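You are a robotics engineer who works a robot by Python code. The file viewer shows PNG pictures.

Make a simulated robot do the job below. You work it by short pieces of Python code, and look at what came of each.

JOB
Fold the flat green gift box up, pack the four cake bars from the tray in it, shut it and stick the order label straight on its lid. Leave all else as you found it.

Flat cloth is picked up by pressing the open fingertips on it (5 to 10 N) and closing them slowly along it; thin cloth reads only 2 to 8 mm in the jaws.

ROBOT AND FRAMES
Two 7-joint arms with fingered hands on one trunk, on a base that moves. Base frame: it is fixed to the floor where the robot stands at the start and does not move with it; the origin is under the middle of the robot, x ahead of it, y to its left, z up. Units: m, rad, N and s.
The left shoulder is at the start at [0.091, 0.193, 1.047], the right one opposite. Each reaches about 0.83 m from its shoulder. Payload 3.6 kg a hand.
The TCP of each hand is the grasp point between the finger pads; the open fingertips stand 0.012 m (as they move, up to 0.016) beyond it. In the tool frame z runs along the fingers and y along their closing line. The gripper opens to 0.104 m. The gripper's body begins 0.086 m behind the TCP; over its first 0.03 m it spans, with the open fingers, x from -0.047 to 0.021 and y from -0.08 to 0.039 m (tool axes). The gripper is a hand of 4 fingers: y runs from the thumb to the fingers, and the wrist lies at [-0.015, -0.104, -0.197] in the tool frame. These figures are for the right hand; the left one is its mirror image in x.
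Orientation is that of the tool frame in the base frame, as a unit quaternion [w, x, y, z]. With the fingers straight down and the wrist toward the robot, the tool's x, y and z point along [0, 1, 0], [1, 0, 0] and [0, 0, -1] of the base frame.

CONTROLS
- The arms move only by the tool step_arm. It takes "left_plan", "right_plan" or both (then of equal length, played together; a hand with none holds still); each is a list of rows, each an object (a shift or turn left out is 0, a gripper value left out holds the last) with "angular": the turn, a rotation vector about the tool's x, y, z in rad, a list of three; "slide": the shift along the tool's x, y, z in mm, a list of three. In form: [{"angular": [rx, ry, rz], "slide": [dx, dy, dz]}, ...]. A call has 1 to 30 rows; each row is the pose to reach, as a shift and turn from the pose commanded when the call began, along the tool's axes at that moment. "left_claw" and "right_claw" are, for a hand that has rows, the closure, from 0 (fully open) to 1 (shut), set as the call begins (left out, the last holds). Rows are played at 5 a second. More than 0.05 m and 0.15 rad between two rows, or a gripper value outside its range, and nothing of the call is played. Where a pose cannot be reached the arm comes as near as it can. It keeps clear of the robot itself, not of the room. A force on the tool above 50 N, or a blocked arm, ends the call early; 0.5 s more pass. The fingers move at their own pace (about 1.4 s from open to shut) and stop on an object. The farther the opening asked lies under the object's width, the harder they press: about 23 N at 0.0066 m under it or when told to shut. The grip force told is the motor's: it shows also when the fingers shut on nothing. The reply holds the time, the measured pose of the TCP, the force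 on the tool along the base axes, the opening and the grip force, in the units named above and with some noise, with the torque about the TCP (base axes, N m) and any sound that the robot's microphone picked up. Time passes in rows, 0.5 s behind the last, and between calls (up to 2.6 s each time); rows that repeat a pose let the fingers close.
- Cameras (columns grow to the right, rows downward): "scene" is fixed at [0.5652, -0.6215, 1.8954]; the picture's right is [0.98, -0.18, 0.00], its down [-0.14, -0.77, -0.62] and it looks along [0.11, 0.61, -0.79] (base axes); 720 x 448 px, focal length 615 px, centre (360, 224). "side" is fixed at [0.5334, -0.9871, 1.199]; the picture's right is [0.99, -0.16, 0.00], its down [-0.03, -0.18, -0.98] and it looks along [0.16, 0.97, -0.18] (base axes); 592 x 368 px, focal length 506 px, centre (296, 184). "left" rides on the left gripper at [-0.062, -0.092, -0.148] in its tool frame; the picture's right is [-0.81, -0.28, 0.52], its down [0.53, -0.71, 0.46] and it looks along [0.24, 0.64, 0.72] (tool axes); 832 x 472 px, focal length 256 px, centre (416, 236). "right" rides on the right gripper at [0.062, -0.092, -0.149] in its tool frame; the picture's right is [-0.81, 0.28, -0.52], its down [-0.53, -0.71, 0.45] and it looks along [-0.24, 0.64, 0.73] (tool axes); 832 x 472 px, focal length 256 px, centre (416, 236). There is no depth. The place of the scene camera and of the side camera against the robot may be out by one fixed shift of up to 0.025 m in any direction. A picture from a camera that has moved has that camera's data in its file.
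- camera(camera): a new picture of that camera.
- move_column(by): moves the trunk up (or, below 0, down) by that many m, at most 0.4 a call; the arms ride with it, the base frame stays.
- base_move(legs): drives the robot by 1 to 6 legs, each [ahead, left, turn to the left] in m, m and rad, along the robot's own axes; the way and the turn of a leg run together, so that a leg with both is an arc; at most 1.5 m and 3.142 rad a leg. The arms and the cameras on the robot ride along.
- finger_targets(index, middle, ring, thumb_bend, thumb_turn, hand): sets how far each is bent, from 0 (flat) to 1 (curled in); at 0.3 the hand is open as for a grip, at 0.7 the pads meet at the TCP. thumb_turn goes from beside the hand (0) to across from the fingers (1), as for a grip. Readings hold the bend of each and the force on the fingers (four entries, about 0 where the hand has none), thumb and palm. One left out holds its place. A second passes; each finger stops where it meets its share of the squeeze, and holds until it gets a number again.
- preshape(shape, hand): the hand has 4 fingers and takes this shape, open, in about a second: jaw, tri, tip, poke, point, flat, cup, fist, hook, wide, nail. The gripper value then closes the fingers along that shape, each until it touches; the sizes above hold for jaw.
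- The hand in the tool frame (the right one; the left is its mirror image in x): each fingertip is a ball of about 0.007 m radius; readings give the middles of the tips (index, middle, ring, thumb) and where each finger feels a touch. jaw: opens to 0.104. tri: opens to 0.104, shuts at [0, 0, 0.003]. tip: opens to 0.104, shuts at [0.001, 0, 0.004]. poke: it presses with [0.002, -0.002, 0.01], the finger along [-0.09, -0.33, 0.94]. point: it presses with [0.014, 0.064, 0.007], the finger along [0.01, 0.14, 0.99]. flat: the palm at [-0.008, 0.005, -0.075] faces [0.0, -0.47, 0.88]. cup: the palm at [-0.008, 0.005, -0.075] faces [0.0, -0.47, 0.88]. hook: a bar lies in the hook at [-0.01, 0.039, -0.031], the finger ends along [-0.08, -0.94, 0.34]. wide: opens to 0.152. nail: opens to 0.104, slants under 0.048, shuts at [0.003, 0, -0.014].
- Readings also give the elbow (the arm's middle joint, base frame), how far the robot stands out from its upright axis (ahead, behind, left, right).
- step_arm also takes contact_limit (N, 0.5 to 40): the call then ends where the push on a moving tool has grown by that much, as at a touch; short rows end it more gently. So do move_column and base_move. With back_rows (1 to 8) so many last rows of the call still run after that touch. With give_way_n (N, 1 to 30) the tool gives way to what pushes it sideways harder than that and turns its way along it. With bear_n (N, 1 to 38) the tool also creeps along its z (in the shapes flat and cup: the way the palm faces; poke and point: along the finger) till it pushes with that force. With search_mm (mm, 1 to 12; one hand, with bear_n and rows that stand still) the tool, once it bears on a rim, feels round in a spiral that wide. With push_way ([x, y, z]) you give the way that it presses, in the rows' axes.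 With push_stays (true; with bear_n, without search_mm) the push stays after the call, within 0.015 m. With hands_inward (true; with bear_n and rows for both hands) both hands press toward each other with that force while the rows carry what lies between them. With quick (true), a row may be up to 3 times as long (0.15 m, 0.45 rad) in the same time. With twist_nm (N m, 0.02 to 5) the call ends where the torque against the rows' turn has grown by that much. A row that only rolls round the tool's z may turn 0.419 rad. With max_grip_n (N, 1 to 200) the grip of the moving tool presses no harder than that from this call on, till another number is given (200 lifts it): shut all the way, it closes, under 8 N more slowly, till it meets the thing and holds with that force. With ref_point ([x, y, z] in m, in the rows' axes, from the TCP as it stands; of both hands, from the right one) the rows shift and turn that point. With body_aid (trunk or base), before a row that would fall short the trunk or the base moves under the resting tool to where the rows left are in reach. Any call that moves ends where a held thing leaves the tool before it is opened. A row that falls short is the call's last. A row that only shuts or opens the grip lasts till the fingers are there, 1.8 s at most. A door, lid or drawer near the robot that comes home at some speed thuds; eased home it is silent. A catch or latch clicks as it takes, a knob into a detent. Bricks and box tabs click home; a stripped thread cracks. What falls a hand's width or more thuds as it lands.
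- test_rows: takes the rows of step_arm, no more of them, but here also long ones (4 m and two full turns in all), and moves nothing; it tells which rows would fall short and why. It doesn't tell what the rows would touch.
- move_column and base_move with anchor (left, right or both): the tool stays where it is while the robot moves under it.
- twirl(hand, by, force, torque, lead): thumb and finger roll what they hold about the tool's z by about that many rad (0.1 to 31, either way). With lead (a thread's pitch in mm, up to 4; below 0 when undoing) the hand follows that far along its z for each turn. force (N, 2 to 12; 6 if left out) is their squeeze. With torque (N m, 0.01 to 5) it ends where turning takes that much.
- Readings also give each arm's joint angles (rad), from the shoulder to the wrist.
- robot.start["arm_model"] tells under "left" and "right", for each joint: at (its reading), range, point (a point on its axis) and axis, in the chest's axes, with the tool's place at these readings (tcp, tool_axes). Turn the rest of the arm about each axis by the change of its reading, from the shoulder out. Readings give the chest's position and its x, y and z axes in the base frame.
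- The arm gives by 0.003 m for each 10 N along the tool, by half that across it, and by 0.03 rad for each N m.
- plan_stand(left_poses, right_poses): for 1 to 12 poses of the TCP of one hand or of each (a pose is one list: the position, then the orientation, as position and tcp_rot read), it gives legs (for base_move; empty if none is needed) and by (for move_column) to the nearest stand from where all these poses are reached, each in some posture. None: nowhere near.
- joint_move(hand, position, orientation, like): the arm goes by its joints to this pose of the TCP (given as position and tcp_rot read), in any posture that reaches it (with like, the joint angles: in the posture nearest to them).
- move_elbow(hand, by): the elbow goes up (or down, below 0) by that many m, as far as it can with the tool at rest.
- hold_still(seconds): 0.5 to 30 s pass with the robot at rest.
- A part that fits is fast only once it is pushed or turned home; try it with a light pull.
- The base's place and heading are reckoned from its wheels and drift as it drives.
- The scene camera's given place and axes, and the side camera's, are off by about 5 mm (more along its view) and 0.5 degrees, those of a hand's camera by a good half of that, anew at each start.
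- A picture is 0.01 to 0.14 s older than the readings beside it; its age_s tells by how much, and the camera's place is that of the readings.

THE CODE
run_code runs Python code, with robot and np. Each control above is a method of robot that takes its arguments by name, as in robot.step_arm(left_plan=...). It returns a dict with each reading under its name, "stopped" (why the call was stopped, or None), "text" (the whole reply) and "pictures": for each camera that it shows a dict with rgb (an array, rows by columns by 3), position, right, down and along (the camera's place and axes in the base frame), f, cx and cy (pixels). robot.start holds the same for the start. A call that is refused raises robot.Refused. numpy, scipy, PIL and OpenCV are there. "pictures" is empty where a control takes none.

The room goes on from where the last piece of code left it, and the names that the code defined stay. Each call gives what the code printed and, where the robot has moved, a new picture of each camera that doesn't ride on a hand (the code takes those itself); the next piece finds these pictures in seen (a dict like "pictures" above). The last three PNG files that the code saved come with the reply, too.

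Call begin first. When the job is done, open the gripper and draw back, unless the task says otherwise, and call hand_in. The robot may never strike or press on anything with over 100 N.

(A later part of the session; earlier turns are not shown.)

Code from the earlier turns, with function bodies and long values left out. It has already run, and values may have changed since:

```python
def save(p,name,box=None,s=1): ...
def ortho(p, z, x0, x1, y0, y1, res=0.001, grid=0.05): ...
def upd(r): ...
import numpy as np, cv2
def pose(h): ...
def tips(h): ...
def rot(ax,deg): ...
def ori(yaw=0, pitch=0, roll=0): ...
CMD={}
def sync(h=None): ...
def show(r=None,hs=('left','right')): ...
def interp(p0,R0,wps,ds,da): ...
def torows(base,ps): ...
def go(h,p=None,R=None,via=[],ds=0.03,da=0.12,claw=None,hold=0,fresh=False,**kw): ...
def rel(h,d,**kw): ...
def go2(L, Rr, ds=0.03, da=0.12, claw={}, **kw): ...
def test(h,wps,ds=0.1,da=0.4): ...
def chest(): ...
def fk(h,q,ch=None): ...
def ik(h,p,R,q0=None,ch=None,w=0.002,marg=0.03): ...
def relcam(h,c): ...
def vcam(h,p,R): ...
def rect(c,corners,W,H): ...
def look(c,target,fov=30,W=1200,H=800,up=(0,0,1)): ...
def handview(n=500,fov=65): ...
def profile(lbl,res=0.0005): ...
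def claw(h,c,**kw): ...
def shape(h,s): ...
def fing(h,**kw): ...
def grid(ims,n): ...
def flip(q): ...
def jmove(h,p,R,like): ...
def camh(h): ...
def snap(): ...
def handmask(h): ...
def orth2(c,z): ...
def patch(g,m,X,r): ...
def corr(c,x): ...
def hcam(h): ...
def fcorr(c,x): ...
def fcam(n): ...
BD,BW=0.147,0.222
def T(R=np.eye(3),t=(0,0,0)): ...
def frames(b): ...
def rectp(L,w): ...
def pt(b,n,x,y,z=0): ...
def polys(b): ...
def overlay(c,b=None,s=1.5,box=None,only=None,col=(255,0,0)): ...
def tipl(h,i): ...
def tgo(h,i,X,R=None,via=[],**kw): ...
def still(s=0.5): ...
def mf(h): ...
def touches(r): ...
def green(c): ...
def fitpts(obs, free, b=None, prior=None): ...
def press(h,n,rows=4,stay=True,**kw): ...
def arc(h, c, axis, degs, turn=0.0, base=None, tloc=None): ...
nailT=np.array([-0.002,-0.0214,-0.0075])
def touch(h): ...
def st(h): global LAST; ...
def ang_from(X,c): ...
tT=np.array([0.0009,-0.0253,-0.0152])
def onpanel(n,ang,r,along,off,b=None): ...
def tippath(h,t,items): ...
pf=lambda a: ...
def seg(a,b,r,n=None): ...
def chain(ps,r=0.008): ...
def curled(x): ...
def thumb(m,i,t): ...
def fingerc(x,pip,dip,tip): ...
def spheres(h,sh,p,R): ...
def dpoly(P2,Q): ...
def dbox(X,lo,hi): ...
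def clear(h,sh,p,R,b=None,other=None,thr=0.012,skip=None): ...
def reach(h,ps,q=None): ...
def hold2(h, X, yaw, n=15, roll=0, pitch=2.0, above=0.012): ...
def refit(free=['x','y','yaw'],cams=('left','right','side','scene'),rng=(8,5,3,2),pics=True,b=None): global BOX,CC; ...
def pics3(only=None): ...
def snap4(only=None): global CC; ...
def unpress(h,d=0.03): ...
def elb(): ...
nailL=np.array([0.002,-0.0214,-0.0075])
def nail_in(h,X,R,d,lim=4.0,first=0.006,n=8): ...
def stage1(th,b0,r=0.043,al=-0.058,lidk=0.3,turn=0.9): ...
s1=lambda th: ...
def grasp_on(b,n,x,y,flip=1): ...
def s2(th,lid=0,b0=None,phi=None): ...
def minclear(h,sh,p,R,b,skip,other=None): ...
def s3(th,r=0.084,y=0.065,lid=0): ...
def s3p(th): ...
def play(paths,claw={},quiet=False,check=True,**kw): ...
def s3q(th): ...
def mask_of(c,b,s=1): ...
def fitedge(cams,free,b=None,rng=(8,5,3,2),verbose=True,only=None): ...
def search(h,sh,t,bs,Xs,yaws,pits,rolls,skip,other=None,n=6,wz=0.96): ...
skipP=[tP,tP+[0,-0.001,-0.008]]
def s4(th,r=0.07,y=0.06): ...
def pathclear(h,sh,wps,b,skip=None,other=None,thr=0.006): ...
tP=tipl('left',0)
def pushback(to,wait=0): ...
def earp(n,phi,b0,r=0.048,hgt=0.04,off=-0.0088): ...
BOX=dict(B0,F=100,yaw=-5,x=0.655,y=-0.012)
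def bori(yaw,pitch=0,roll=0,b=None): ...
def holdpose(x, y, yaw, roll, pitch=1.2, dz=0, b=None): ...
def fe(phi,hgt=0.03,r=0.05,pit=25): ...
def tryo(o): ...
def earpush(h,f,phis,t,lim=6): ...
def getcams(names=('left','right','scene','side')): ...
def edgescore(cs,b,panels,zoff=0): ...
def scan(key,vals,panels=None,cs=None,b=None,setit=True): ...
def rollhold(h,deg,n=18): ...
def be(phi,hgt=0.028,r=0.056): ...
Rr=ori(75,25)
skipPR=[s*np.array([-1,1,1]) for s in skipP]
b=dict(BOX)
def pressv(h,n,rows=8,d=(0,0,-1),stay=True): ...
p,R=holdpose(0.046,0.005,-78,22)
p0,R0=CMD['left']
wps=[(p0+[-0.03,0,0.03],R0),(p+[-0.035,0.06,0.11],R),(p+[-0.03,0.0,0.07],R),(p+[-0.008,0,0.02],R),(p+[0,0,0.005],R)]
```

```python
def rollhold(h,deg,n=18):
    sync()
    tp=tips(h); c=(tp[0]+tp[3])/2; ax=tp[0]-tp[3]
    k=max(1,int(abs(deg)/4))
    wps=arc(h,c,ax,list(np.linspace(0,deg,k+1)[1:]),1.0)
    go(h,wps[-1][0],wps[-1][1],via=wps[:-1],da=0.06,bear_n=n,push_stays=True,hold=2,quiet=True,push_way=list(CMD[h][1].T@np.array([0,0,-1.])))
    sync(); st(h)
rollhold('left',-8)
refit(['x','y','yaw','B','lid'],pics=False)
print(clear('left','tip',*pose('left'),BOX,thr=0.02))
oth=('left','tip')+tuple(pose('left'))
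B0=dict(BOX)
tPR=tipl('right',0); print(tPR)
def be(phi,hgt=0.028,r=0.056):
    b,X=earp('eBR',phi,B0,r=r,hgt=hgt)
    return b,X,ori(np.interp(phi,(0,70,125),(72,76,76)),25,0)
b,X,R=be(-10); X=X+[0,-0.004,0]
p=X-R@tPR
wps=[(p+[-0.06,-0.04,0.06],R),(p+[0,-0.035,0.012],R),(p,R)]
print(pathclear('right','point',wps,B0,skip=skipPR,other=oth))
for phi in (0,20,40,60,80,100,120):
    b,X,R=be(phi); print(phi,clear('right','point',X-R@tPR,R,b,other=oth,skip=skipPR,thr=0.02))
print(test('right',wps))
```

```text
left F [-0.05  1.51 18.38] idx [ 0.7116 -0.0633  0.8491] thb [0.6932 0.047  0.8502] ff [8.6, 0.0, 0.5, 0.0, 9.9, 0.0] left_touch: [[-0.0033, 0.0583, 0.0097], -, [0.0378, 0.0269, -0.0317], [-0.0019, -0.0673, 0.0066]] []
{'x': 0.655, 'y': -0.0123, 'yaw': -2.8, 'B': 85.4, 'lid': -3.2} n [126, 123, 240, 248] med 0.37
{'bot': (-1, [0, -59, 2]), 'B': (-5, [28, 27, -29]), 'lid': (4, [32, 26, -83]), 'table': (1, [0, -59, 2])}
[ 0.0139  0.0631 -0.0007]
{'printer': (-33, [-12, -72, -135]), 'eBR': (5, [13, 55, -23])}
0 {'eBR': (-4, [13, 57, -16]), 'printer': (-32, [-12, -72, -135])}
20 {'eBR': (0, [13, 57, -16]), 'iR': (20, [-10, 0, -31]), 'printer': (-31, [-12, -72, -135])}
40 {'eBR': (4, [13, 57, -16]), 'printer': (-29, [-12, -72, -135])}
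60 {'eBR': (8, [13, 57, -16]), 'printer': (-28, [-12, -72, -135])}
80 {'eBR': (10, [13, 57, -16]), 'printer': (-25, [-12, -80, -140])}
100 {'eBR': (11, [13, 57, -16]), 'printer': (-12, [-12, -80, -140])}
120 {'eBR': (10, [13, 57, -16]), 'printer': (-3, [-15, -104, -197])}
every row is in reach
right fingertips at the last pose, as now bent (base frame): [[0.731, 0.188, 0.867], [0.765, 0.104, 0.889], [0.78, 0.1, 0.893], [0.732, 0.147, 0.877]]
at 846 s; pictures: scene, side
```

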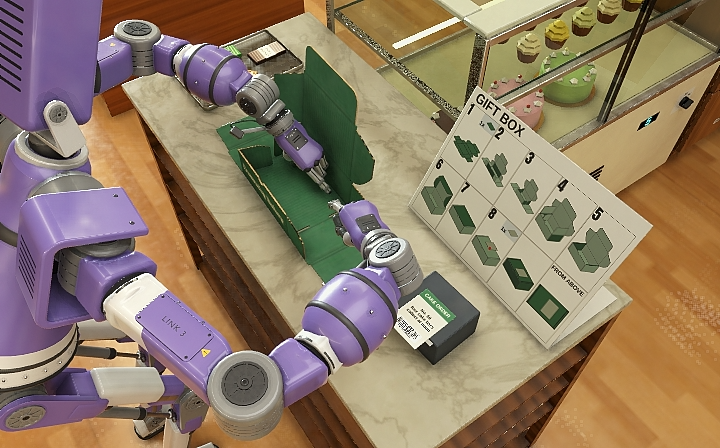

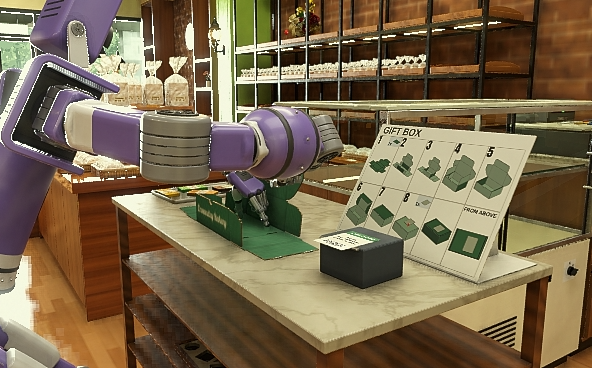

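```python
for phi in (-12,0,30,60,90,120):
    b,X=earp('eBR',phi,B0,r=0.058,hgt=0.036)
    print(phi,X)
    search('right','point',tPR,[b],[X],range(30,120,10),(0,5,10,15),(-20,-10,0,10,20),skipPR,other=oth,n=5)
```

```text
-12 [ 0.7438 -0.1808  0.8752]
    (0, 'eBR') 70 0 20 0.58 0.58 1.05
    (0, 'eBR') 70 5 20 0.58 0.58 1.03
    (-1, 'eBR') 60 0 20 0.55 0.55 1.05
    (-1, 'eBR') 70 10 20 0.58 0.58 1.02
    (-1, 'eBR') 80 0 10 0.57 0.57 1.06
0 [ 0.7318 -0.1833  0.8762]
    (2, 'eBR') 70 0 20 0.57 0.57 1.05
    (2, 'eBR') 70 5 20 0.57 0.57 1.04
    (1, 'eBR') 60 0 20 0.54 0.54 1.05
    (1, 'eBR') 70 10 20 0.57 0.57 1.02
    (0, 'eBR') 60 5 20 0.54 0.54 1.04
30 [ 0.7019 -0.1785  0.8786]
    (6, 'eBR') 70 10 20 0.54 0.54 1.02
    (6, 'eBR') 80 0 20 0.56 0.56 1.05
    (6, 'eBR') 80 5 20 0.57 0.57 1.04
    (6, 'printer') 80 10 20 0.57 0.57 1.02
    (5, 'eBR') 60 10 20 0.51 0.51 1.02
60 [ 0.6785 -0.1593  0.8806]
    (9, 'eBR') 80 10 20 0.55 0.55 1.02
    (8, 'eBR') 60 10 20 0.48 0.48 1.02
    (8, 'eBR') 70 5 20 0.51 0.51 1.04
    (8, 'eBR') 70 10 20 0.51 0.51 1.02
    (8, 'eBR') 80 5 20 0.54 0.54 1.04
90 [ 0.6677 -0.1309  0.8815]
    (10, 'eBR') 40 15 20 0.39 0.39 1.01
    (9, 'eBR') 30 15 20 0.35 0.35 1.01
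    (9, 'eBR') 40 10 20 0.39 0.39 1.02
    (9, 'eBR') 50 10 20 0.42 0.42 1.02
    (9, 'eBR') 50 15 10 0.39 0.39 1.02
120 [ 0.6726 -0.1009  0.8813]
    (10, 'eBR') 30 15 20 0.35 0.35 1.01
    (10, 'eBR') 40 15 20 0.38 0.38 1.01
    (10, 'eBR') 70 15 -20 0.36 0.36 1.03
    (10, 'eBR') 80 15 -20 0.4 0.4 1.03
    (10, 'eBR') 90 15 -20 0.43 0.43 1.03
at 846 s; pictures: none, as the robot has not moved
```

```python
def be(phi,hgt=0.036,r=0.058):
    b,X=earp('eBR',phi,B0,r=r,hgt=hgt)
    return b,X,ori(np.interp(phi,(0,70,125),(67,70,70)),np.interp(phi,(0,70,125),(5,6,10)),np.interp(phi,(0,70,125),(16,14,5)))
b,X,R=be(-12); X=X+[0,-0.003,0]
p=X-R@tPR
wps=[(p+[-0.06,-0.05,0.06],R),(p+[0,-0.035,0.012],R),(p,R)]
print(pathclear('right','point',wps,B0,skip=skipPR,other=oth,thr=0.015))
for phi in (0,20,40,60,80,100,120):
    b,X,R=be(phi); print(phi,clear('right','point',X-R@tPR,R,b,other=oth,skip=skipPR,thr=0.02))
print(test('right',wps))
```

```text
{'eBR': (12, [13, 57, -16])}
0 {'eBR': (0, [13, 57, -16])}
20 {'eBR': (3, [13, 57, -16])}
40 {'eBR': (5, [13, 57, -16])}
60 {'eBR': (7, [13, 57, -16])}
80 {'eBR': (7, [13, 57, -16])}
100 {'eBR': (7, [13, 57, -16]), 'fR': (14, [-32, 26, -83])}
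120 {'eBR': (7, [13, 57, -16]), 'fR': (9, [-32, 26, -83])}
every row is in reach
right fingertips at the last pose, as now bent (base frame): [[0.733, 0.189, 0.874], [0.775, 0.116, 0.916], [0.791, 0.113, 0.918], [0.738, 0.154, 0.899]]
at 848 s; pictures: scene, side
```

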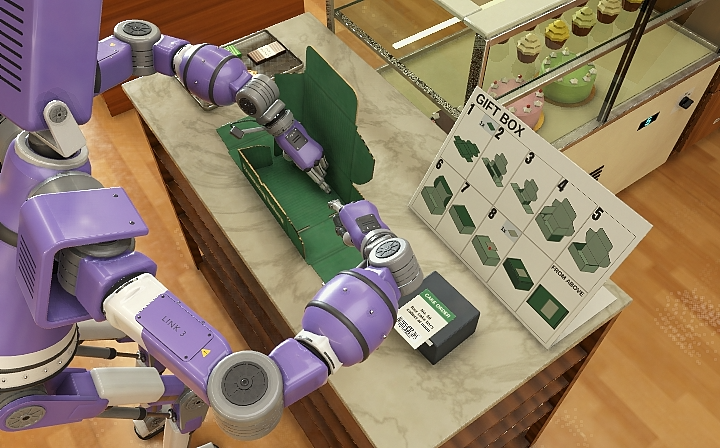

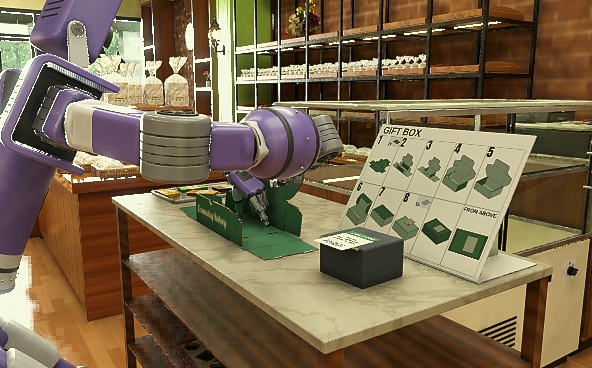

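```python
go('right',wps[-1][0],wps[-1][1],via=wps[:-1],quiet=True); st('right'); elb()
ok=earpush('right',be,[(0,10,20),(30,40,50),(60,70,80),(90,100,110),(118,)],tPR,lim=4)
if ok:
    still(1.5)
    wps=[(X-R@tPR,R) for b,X,R in [be(q) for q in (105,85)]]
    p,R=wps[-1]
    wps.append((p+[-0.02,-0.04,0.05],R))
    go('right',wps[-1][0],wps[-1][1],via=wps[:-1],ds=0.015,quiet=True)
cs=getcams()
scan('eBR',np.arange(0,140,1.),None,cs)
snap4()
```

```text
right F [ 0.27 -0.01  0.17] idx [ 0.744  -0.1844  0.876 ] thb [ 0.7334 -0.2179  0.8992] ff [0.0, 0.1, 0.0, 0.1, 0.0, 0.0] None []
elbows [0.505 0.338 1.078] [ 0.462 -0.396  1.078]
20 right F [ 1.23 -0.11  0.09] idx [ 0.7119 -0.1825  0.8778] thb [ 0.7013 -0.2171  0.9014] ff [1.2, 0.0, 0.0, 0.1, 0.0, 0.1] right_touch: [[0.0204, 0.0628, 0.0004], -, -, -] []
50 right F [ 0.96 -0.84  0.33] idx [ 0.6861 -0.1672  0.8791] thb [ 0.6762 -0.202   0.9029] ff [0.8, 0.0, 0.0, 0.0, 0.0, 0.1] right_touch: [[0.0187, 0.0693, 0.0047], -, -, -] []
80 right F [ 0.11 -0.46  0.03] idx [ 0.6684 -0.1435  0.8822] thb [ 0.6588 -0.1764  0.9038] ff [0.6, 0.0, 0.0, 0.0, 0.0, 0.0] right_touch: [[0.0196, 0.0671, 0.0054], -, -, -] []
110 right F [-0.23 -0.54  0.  ] idx [ 0.669  -0.1119  0.8805] thb [ 0.6562 -0.1452  0.9026] ff [0.8, 0.0, 0.0, 0.0, 0.0, 0.0] right_touch: [[0.0105, 0.0684, 0.0052], -, -, -] []
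118 right F [-0.29 -0.32  0.03] idx [ 0.6724 -0.1064  0.8801] thb [ 0.6598 -0.1395  0.9012] ff [0.6, 0.0, 0.0, 0.1, 0.0, 0.0] right_touch: [[0.0095, 0.0686, 0.0053], -, -, -] []
eBR peaks [(89.0, 40.1), (82.0, 34.9), (45.0, 34.1), (139.0, 34.1)]
at 880 s; pictures: scene, side, a.png, b.png, c.png
```

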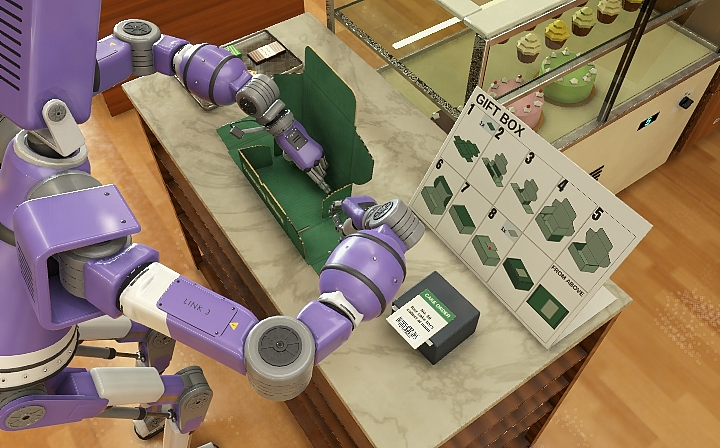

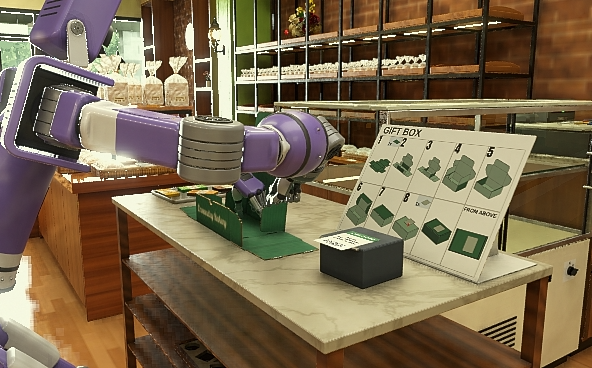

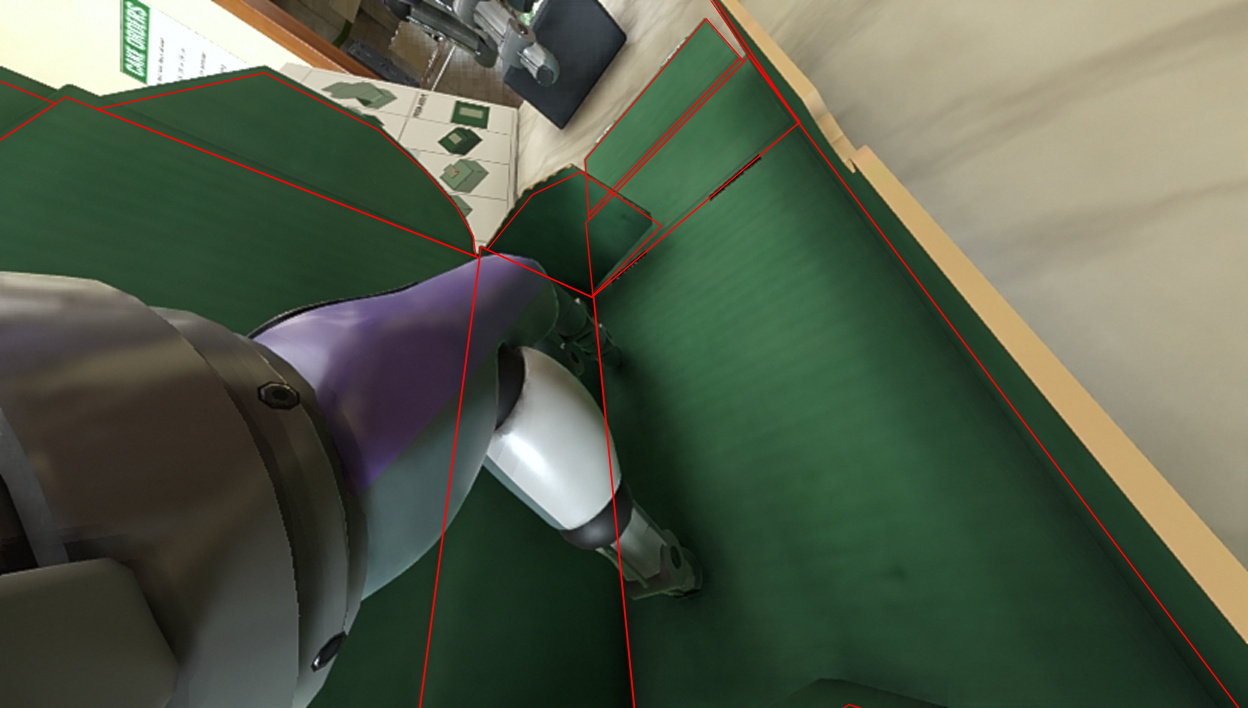

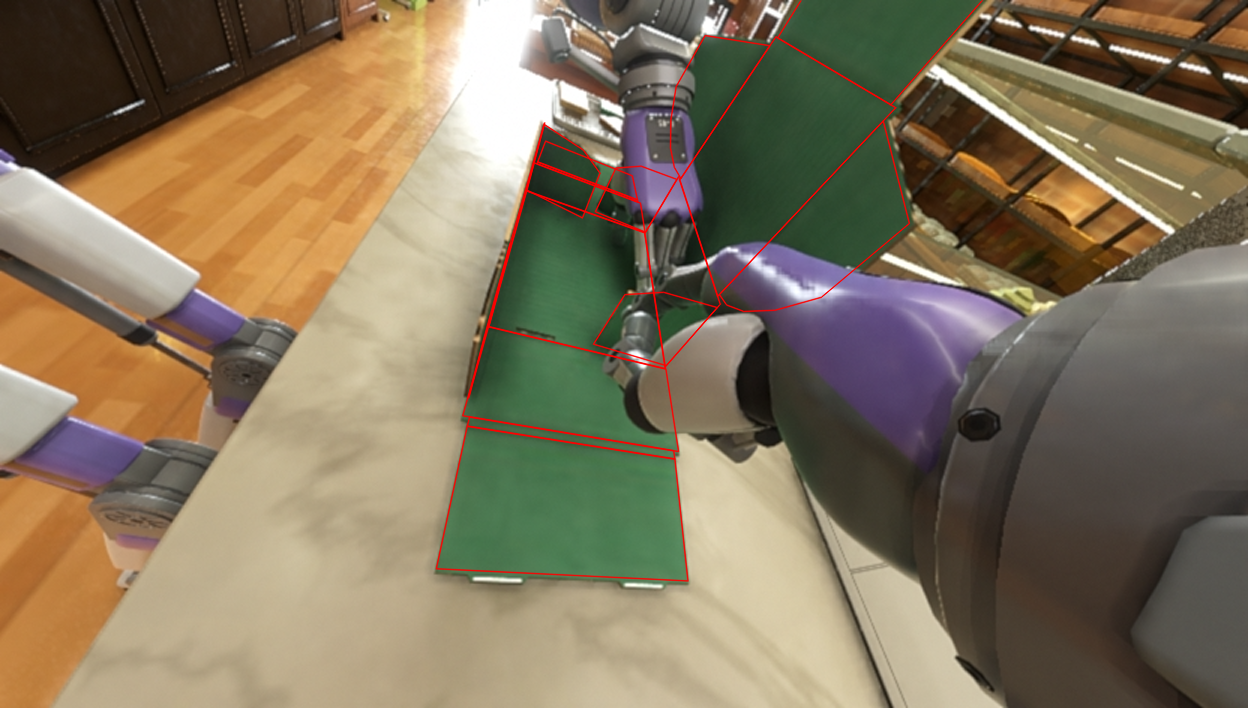

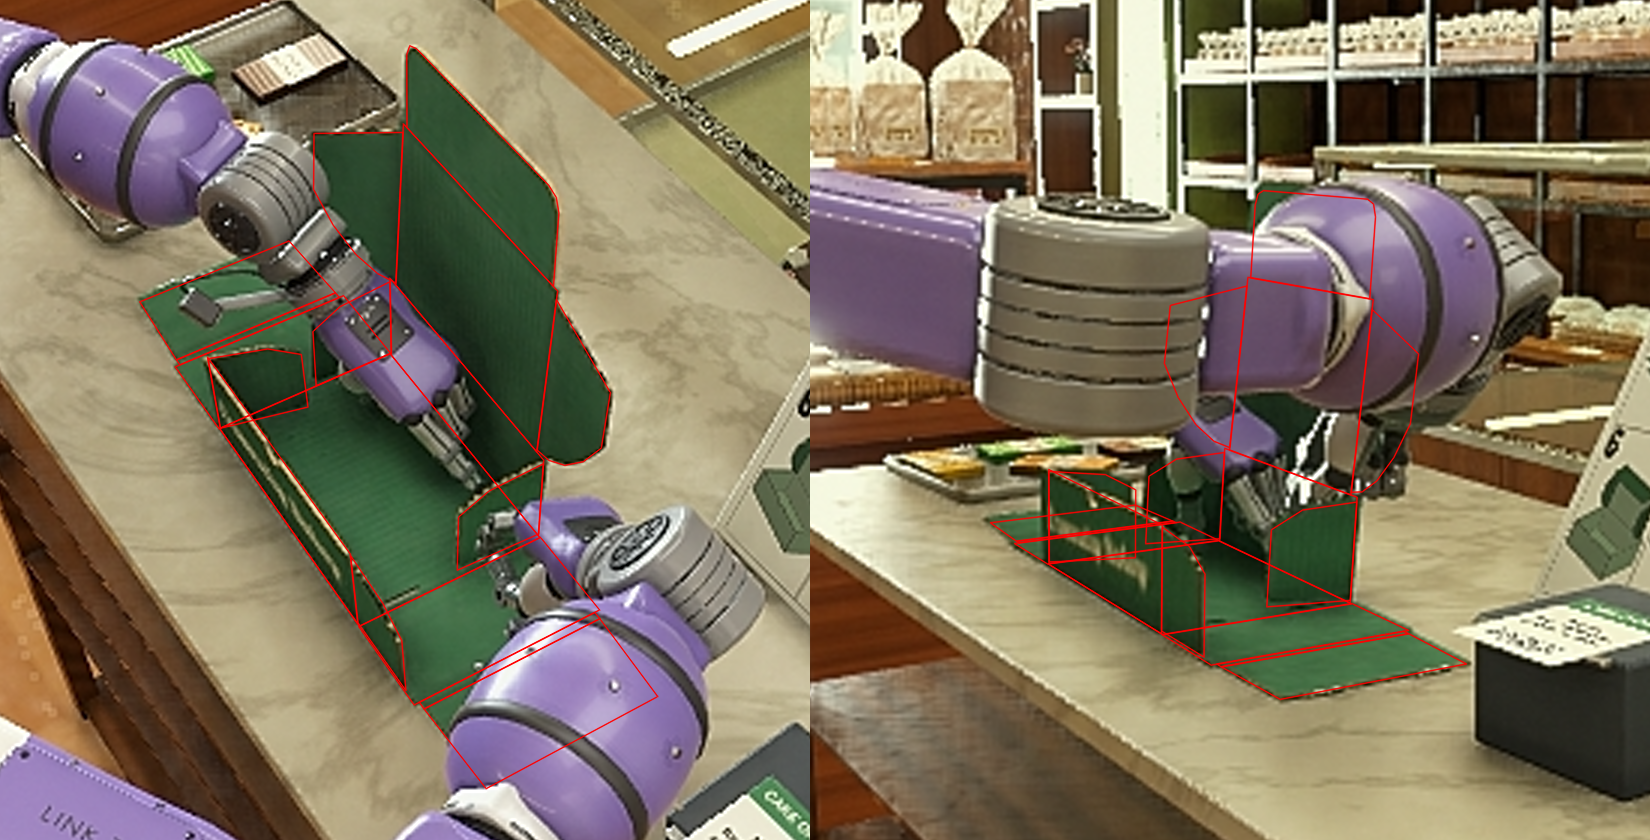

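```python
unpress('left',0.012); sync()
p,R=holdpose(-BD/2+0.025,0.01,-90,-4)
p0,R0=CMD['left']
wps=[(p0+[-0.02,0,0.008],R0),(p+[0.03,0,0.02],bori(-90,1,8)),(p+[0.008,0,0.012],R),(p+[0,0,0.005],R)]
print(pathclear('left','tip',wps,BOX,other=('right','point')+tuple(pose('right'))))
go('left',wps[-1][0],R,via=wps[:-1],ds=0.02,quiet=True); st('left')
pressv('left',16); st('left')
rollhold('left',8)
cs=getcams()
refit(['x','y','yaw','B','lid'],pics=False)
scan('F',np.arange(70,100,1.),['F','eFR','eFL'],cs)
oth=('left','tip')+tuple(pose('left'))
B0=dict(BOX)
def fe(phi,hgt=0.032,r=0.054):
    b,X=earp('eFR',phi,B0,r=r,hgt=hgt)
    return b,X,ori(np.interp(phi,(0,70,125),(60,72,85)),np.interp(phi,(0,70,125),(15,14,14)),np.interp(phi,(0,70,125),(-8,-5,0)))
b,X,R=fe(-20)
p=X-R@tPR
wps=[(CMD['right'][0]+[-0.03,0,0.03],CMD['right'][1]),(p+[-0.005,-0.01,0.08],R),(p,R)]
print(pathclear('right','point',wps,B0,skip=skipPR,other=oth,thr=0.015))
for phi in (0,20,40,60,80,100,120):
    b,X,R=fe(phi); print(phi,clear('right','point',X-R@tPR,R,b,other=oth,skip=skipPR,thr=0.02))
print(test('right',wps))
```

```text
{'bot': (5, [0, -59, 2])}
left F [ 0.06  0.05 -0.06] idx [ 0.607  -0.0528  0.8541] thb [0.6111 0.0612 0.8534] ff [0.0, 0.0, 0.1, 0.1, 0.0, 0.0] None []
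left F [-1.05  0.4  15.74] idx [ 0.6062 -0.0596  0.8488] thb [0.6119 0.0625 0.8482] ff [2.1, 0.1, 0.0, 0.0, 13.4, 0.0] left_touch: [[0.0, 0.0616, 0.0065], -, -, [0.0003, -0.0613, 0.006]] []
left F [-2.55  0.74 18.78] idx [ 0.6052 -0.0541  0.8483] thb [0.61   0.0609 0.8481] ff [6.7, 0.1, 0.0, 0.1, 12.4, 0.0] left_touch: [[-0.0015, 0.0589, 0.0085], -, -, [0.0007, -0.06, 0.0069]] []
{'x': 0.6545, 'y': -0.0137, 'yaw': -2.8, 'B': 86.3, 'lid': -1.3} n [145, 140, 244, 215] med 0.44
F peaks [(87.0, 179.7), (93.0, 139.5), (73.0, 133.4), (76.0, 130.8)]
{}
0 {'eFR': (4, [13, 57, -16])}
20 {'eFR': (5, [13, 57, -16])}
40 {'eFR': (7, [13, 57, -16])}
60 {'eFR': (8, [13, 57, -16]), 'printer': (18, [-12, -72, -135])}
80 {'eFR': (8, [13, 57, -16]), 'printer': (18, [-12, -80, -140])}
100 {'eFR': (8, [13, 57, -16])}
120 {'eFR': (7, [13, 57, -16]), 'eBR': (14, [-28, 27, -29])}
every row is in reach
right fingertips at the last pose, as now bent (base frame): [[0.544, 0.124, 0.872], [0.552, 0.039, 0.912], [0.565, 0.033, 0.919], [0.533, 0.086, 0.889]]
at 898 s; pictures: scene, side
```

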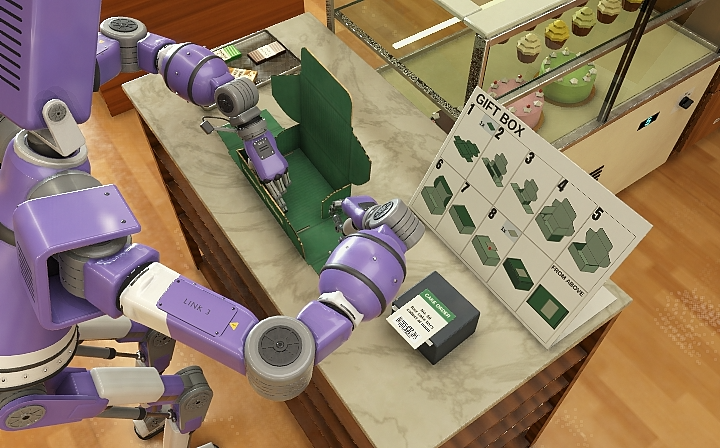

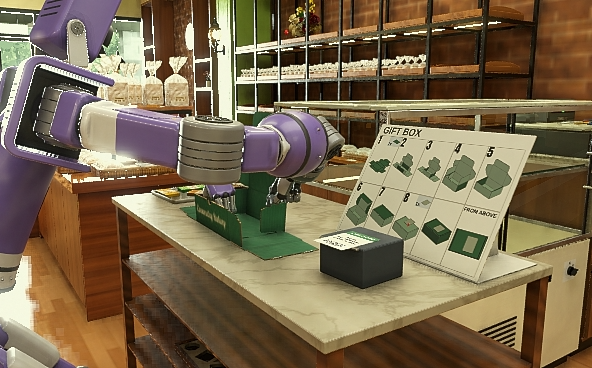

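```python
rollhold('left',2.5)
B0['F']=BOX['F']=84.5
b,X,R=fe(-20); p=X-R@tPR
wps=[(CMD['right'][0]+[-0.03,0,0.03],CMD['right'][1]),(p+[-0.005,-0.01,0.08],R),(p,R)]
go('right',wps[-1][0],wps[-1][1],via=wps[:-1],quiet=True); st('right'); elb()
ok=earpush('right',fe,[(-10,0,10),(20,30),(40,50),(60,70,80),(90,100,110),(118,)],tPR,lim=4)
if ok:
    still(1.5)
    wps=[(X-R@tPR,R) for b,X,R in [fe(q) for q in (105,85)]]
    p,R=wps[-1]
    wps.append((p+[0.0,-0.04,0.06],R))
    go('right',wps[-1][0],wps[-1][1],via=wps[:-1],ds=0.015,quiet=True)
cs=getcams()
scan('eFR',np.arange(0,140,1.),None,cs)
scan('F',np.arange(70,100,1.),['F','eFR','eFL'],cs)
snap4()
```

```text
left F [-0.79  0.24 18.04] idx [ 0.6056 -0.0522  0.8488] thb [0.6109 0.0611 0.8485] ff [7.5, 0.0, 0.0, 0.0, 10.6, 0.0] left_touch: [[-0.0034, 0.0573, 0.0092], -, -, [-0.0034, -0.0653, 0.0066]] []
right F [ 0.02 -0.04  0.42] idx [ 0.5428 -0.165   0.87  ] thb [ 0.5175 -0.1945  0.8866] ff [0.0, 0.1, 0.0, 0.0, 0.0, 0.1] None []
elbows [0.486 0.374 1.077] [ 0.231 -0.508  1.145]
10 right F [-0.66 -0.41 -0.23] idx [ 0.5696 -0.1732  0.8736] thb [ 0.545  -0.204   0.8902] ff [0.7, 0.0, 0.0, 0.1, 0.0, 0.0] right_touch: [[0.0105, 0.0695, 0.0052], -, -, -] []
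30 right F [-1.12 -0.67 -0.34] idx [ 0.5888 -0.1722  0.8748] thb [ 0.5663 -0.2032  0.8919] ff [1.3, 0.0, 0.1, 0.1, 0.0, 0.0] right_touch: [[0.0103, 0.0681, 0.0045], -, -, -] []
50 right F [-1.21 -0.82  0.04] idx [ 0.6056 -0.1605  0.8759] thb [ 0.5847 -0.1934  0.8933] ff [1.1, 0.1, 0.0, 0.1, 0.0, 0.0] right_touch: [[0.0099, 0.0693, 0.0046], -, -, -] []
80 right F [-0.56 -0.12 -0.05] idx [ 0.6228 -0.1372  0.8782] thb [ 0.6057 -0.1733  0.8965] ff [0.8, 0.1, 0.0, 0.1, 0.0, 0.0] right_touch: [[0.0112, 0.0703, 0.0046], -, -, -] []
110 right F [ 0.29 -0.74 -0.43] idx [ 0.6271 -0.1088  0.8787] thb [ 0.6155 -0.1476  0.8962] ff [0.7, 0.0, 0.1, 0.0, 0.0, 0.0] right_touch: [[0.019, 0.0706, 0.0042], -, -, -] []
118 right F [-0.05 -0.83 -0.09] idx [ 0.624  -0.1032  0.8788] thb [ 0.6156 -0.1415  0.8961] ff [0.9, 0.1, 0.1, 0.0, 0.0, 0.0] right_touch: [[0.0175, 0.0685, 0.0043], -, -, -] []
eFR peaks [(88.0, 37.6), (0.0, 27.5), (69.0, 26.3), (60.0, 24.9)]
F peaks [(84.0, 168.4), (87.0, 159.2), (82.0, 151.1), (79.0, 132.4)]
at 934 s; pictures: scene, side, a.png, b.png, c.png
```

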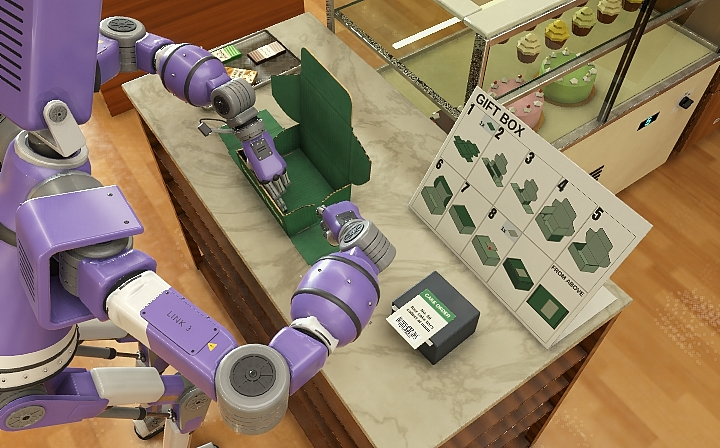

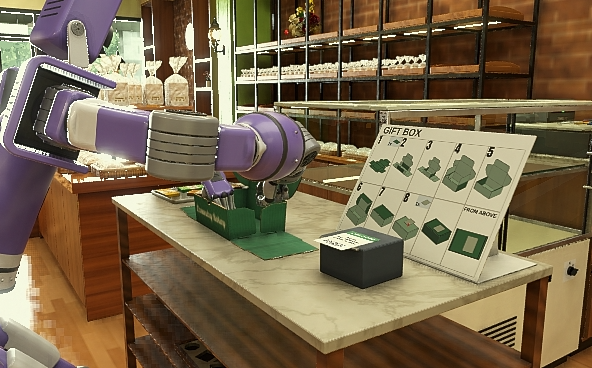

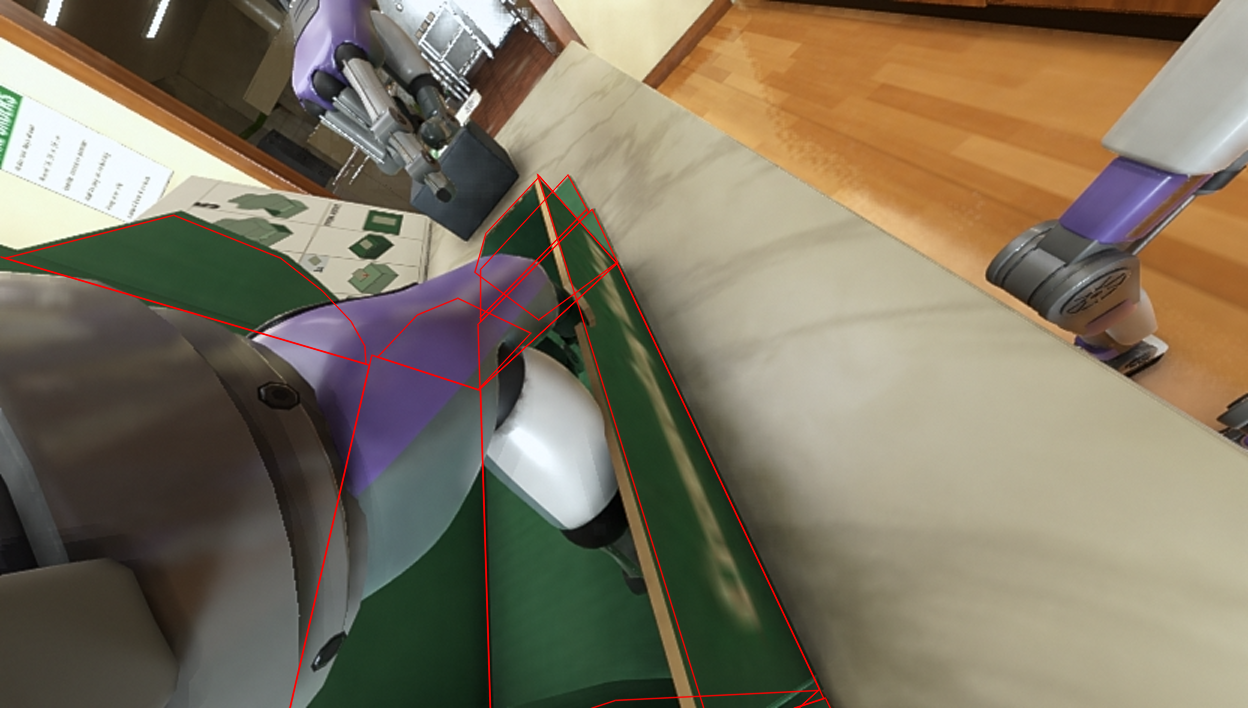

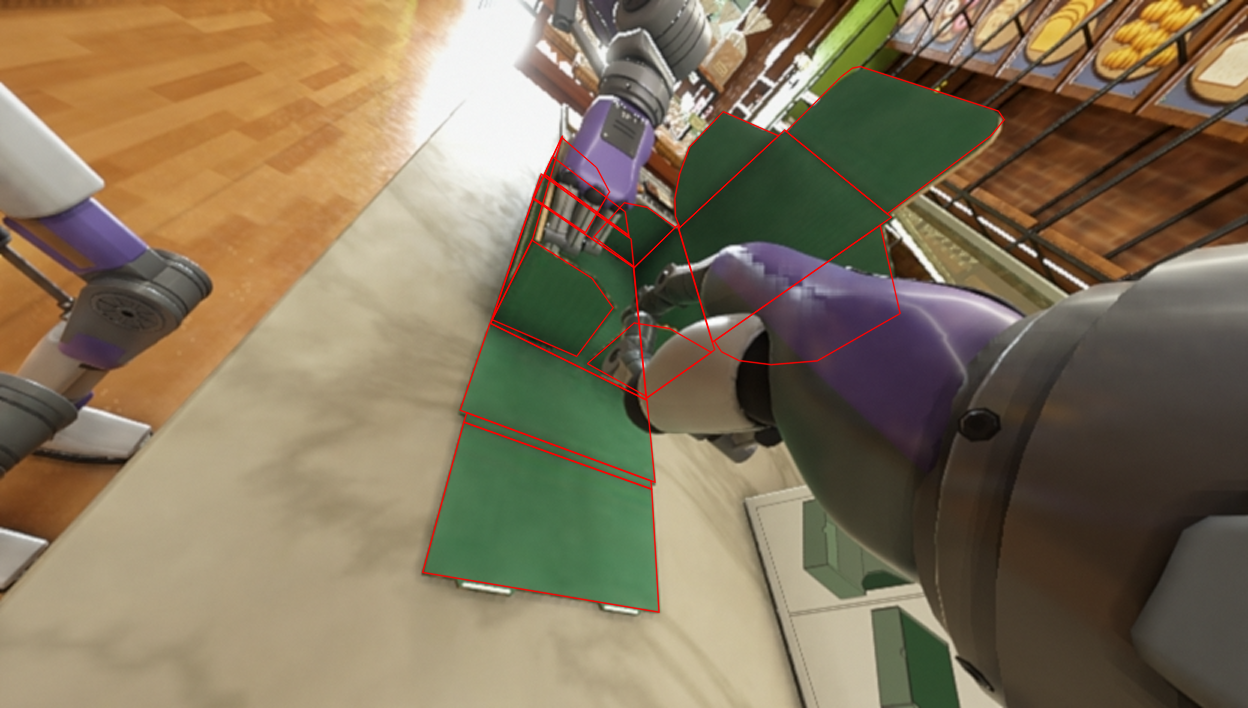

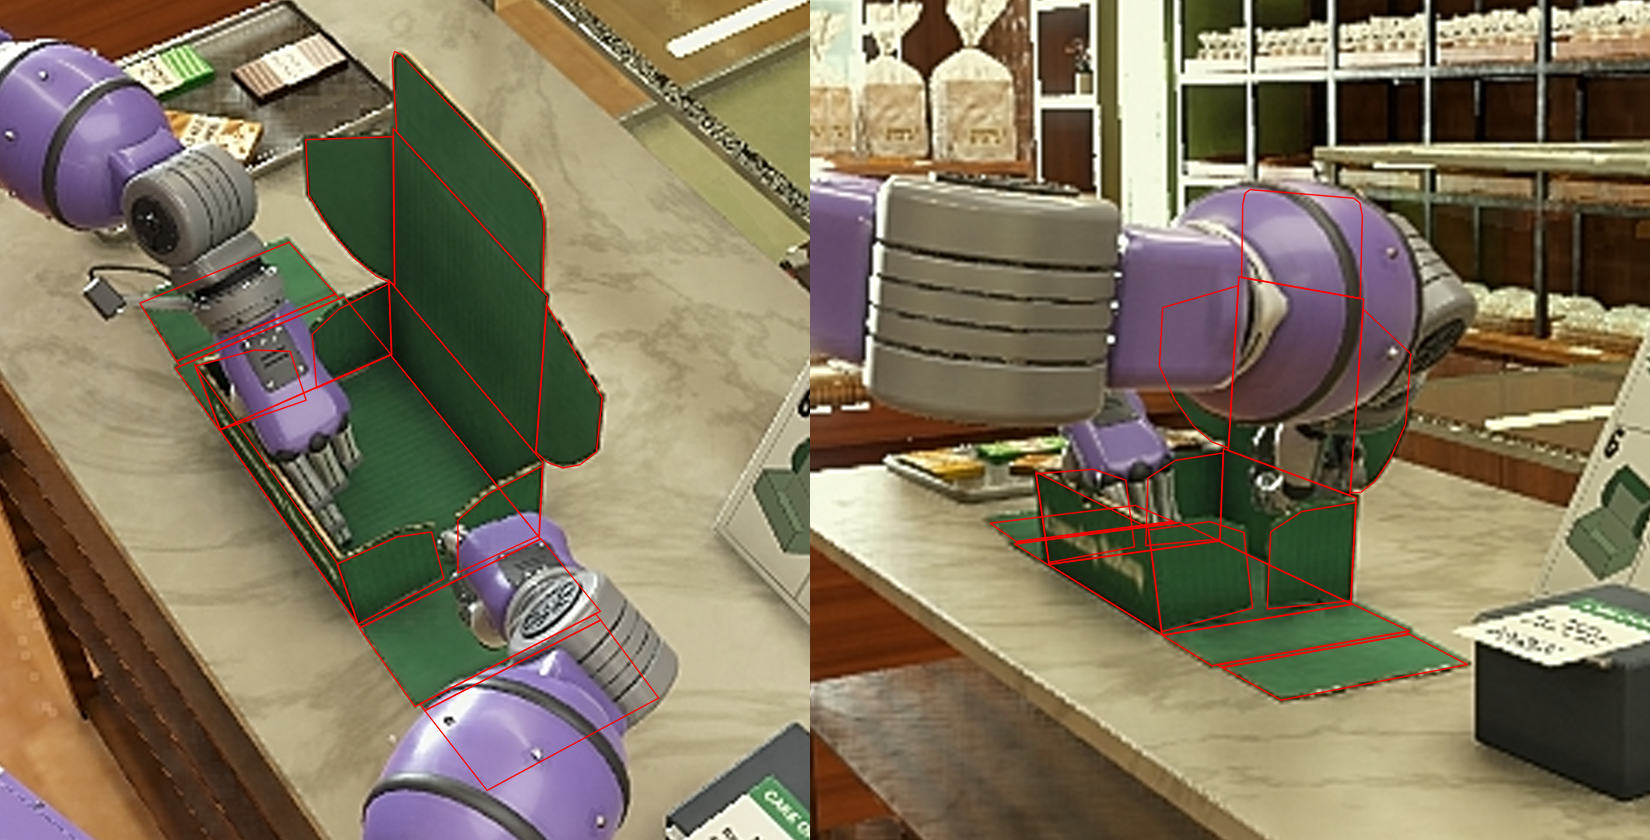

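```python
print(tT,nailT,nailL)
for x in (-0.055,-0.03,0,0.03):
    E=pt(BOX,'iR',0.076,x)
    for yaw in (87,70):
        R=ori(yaw,-3)
        X=E+R[:,1]*-0.018; X[2]=0.848
        print(x,yaw,E,{k:v for k,v in clear('right','nailT',X-R@tT,R,BOX,thr=0.03).items() if k!='table'})
c=hcam('right')
o=ortho(c,0.843,0.55,0.76,-0.33,-0.10,0.0003,0.02)
o.save('a.png') if hasattr(o,'save') else save(o,'a.png')
```

```text
[ 0.0009 -0.0253 -0.0152] [-0.002  -0.0214 -0.0075] [ 0.002  -0.0214 -0.0075]
-0.055 87 [ 0.5864 -0.2822  0.841 ] {'iR': (8, [6, 27, -29]), 'printer': (0, [0, -50, -54])}
-0.055 70 [ 0.5864 -0.2822  0.841 ] {'iR': (8, [6, 27, -29]), 'printer': (8, [-12, -72, -135])}
-0.03 87 [ 0.6114 -0.2834  0.841 ] {'iR': (8, [6, 27, -29]), 'printer': (-5, [0, -50, -54])}
-0.03 70 [ 0.6114 -0.2834  0.841 ] {'iR': (8, [6, 27, -29]), 'printer': (-2, [0, -50, -54])}
0 87 [ 0.6414 -0.2849  0.841 ] {'iR': (8, [6, 27, -29]), 'printer': (-6, [0, -50, -54])}
0 70 [ 0.6414 -0.2849  0.841 ] {'iR': (8, [6, 27, -29]), 'printer': (-4, [0, -50, -54])}
0.03 87 [ 0.6713 -0.2863  0.841 ] {'iR': (8, [6, 27, -29]), 'printer': (-7, [0, -50, -54])}
0.03 70 [ 0.6713 -0.2863  0.841 ] {'iR': (8, [6, 27, -29]), 'printer': (-5, [0, -50, -54])}
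at 936 s; pictures: a.png
```

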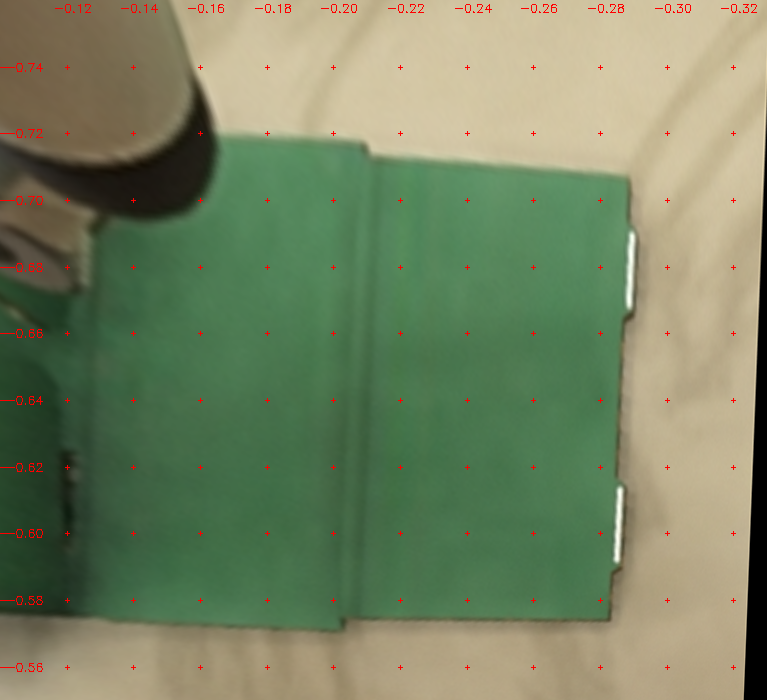

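```python
pressv('left',7,rows=6); st('left')
p0,R0=CMD['left']
c=np.array([BOX['x'],BOX['y'],p0[2]])
Rz=rot('z',2.8); d=np.array([0,0.036,0])
p1=c+d+Rz@(p0-c)
go('left',p1,Rz@R0,ds=0.005,bear_n=7,push_way=list(R0.T@np.array([0,0,-1.])),push_stays=True,hold=1,quiet=True); sync(); st('left')
BOX['y']+=0.036; BOX['yaw']+=2.8
refit(['x','y','yaw','B','lid'],rng=(12,8,5,3,2))
```

```text
left F [1.64 0.06 7.65] idx [ 0.6043 -0.0483  0.8503] thb [0.6099 0.0592 0.8515] ff [3.6, 0.0, 0.0, 0.0, 4.5, 0.0] left_touch: [[-0.0031, 0.0545, 0.0103], -, -, [-0.0056, -0.0644, 0.0079]] []
left F [ 0.46 -3.03  6.26] idx [ 0.606  -0.0231  0.8522] thb [0.604  0.0896 0.8525] ff [0.0, 0.0, 0.0, 0.0, 7.2, 0.1] left_touch: [-, -, -, [-0.0066, -0.061, 0.0096]] []
{'x': 0.6536, 'y': -0.0105, 'yaw': -3.0, 'B': 88.5, 'lid': -2.5} n [157, 176, 240, 217] med 0.36
at 946 s; pictures: scene, side, a.png, b.png, c.png
```

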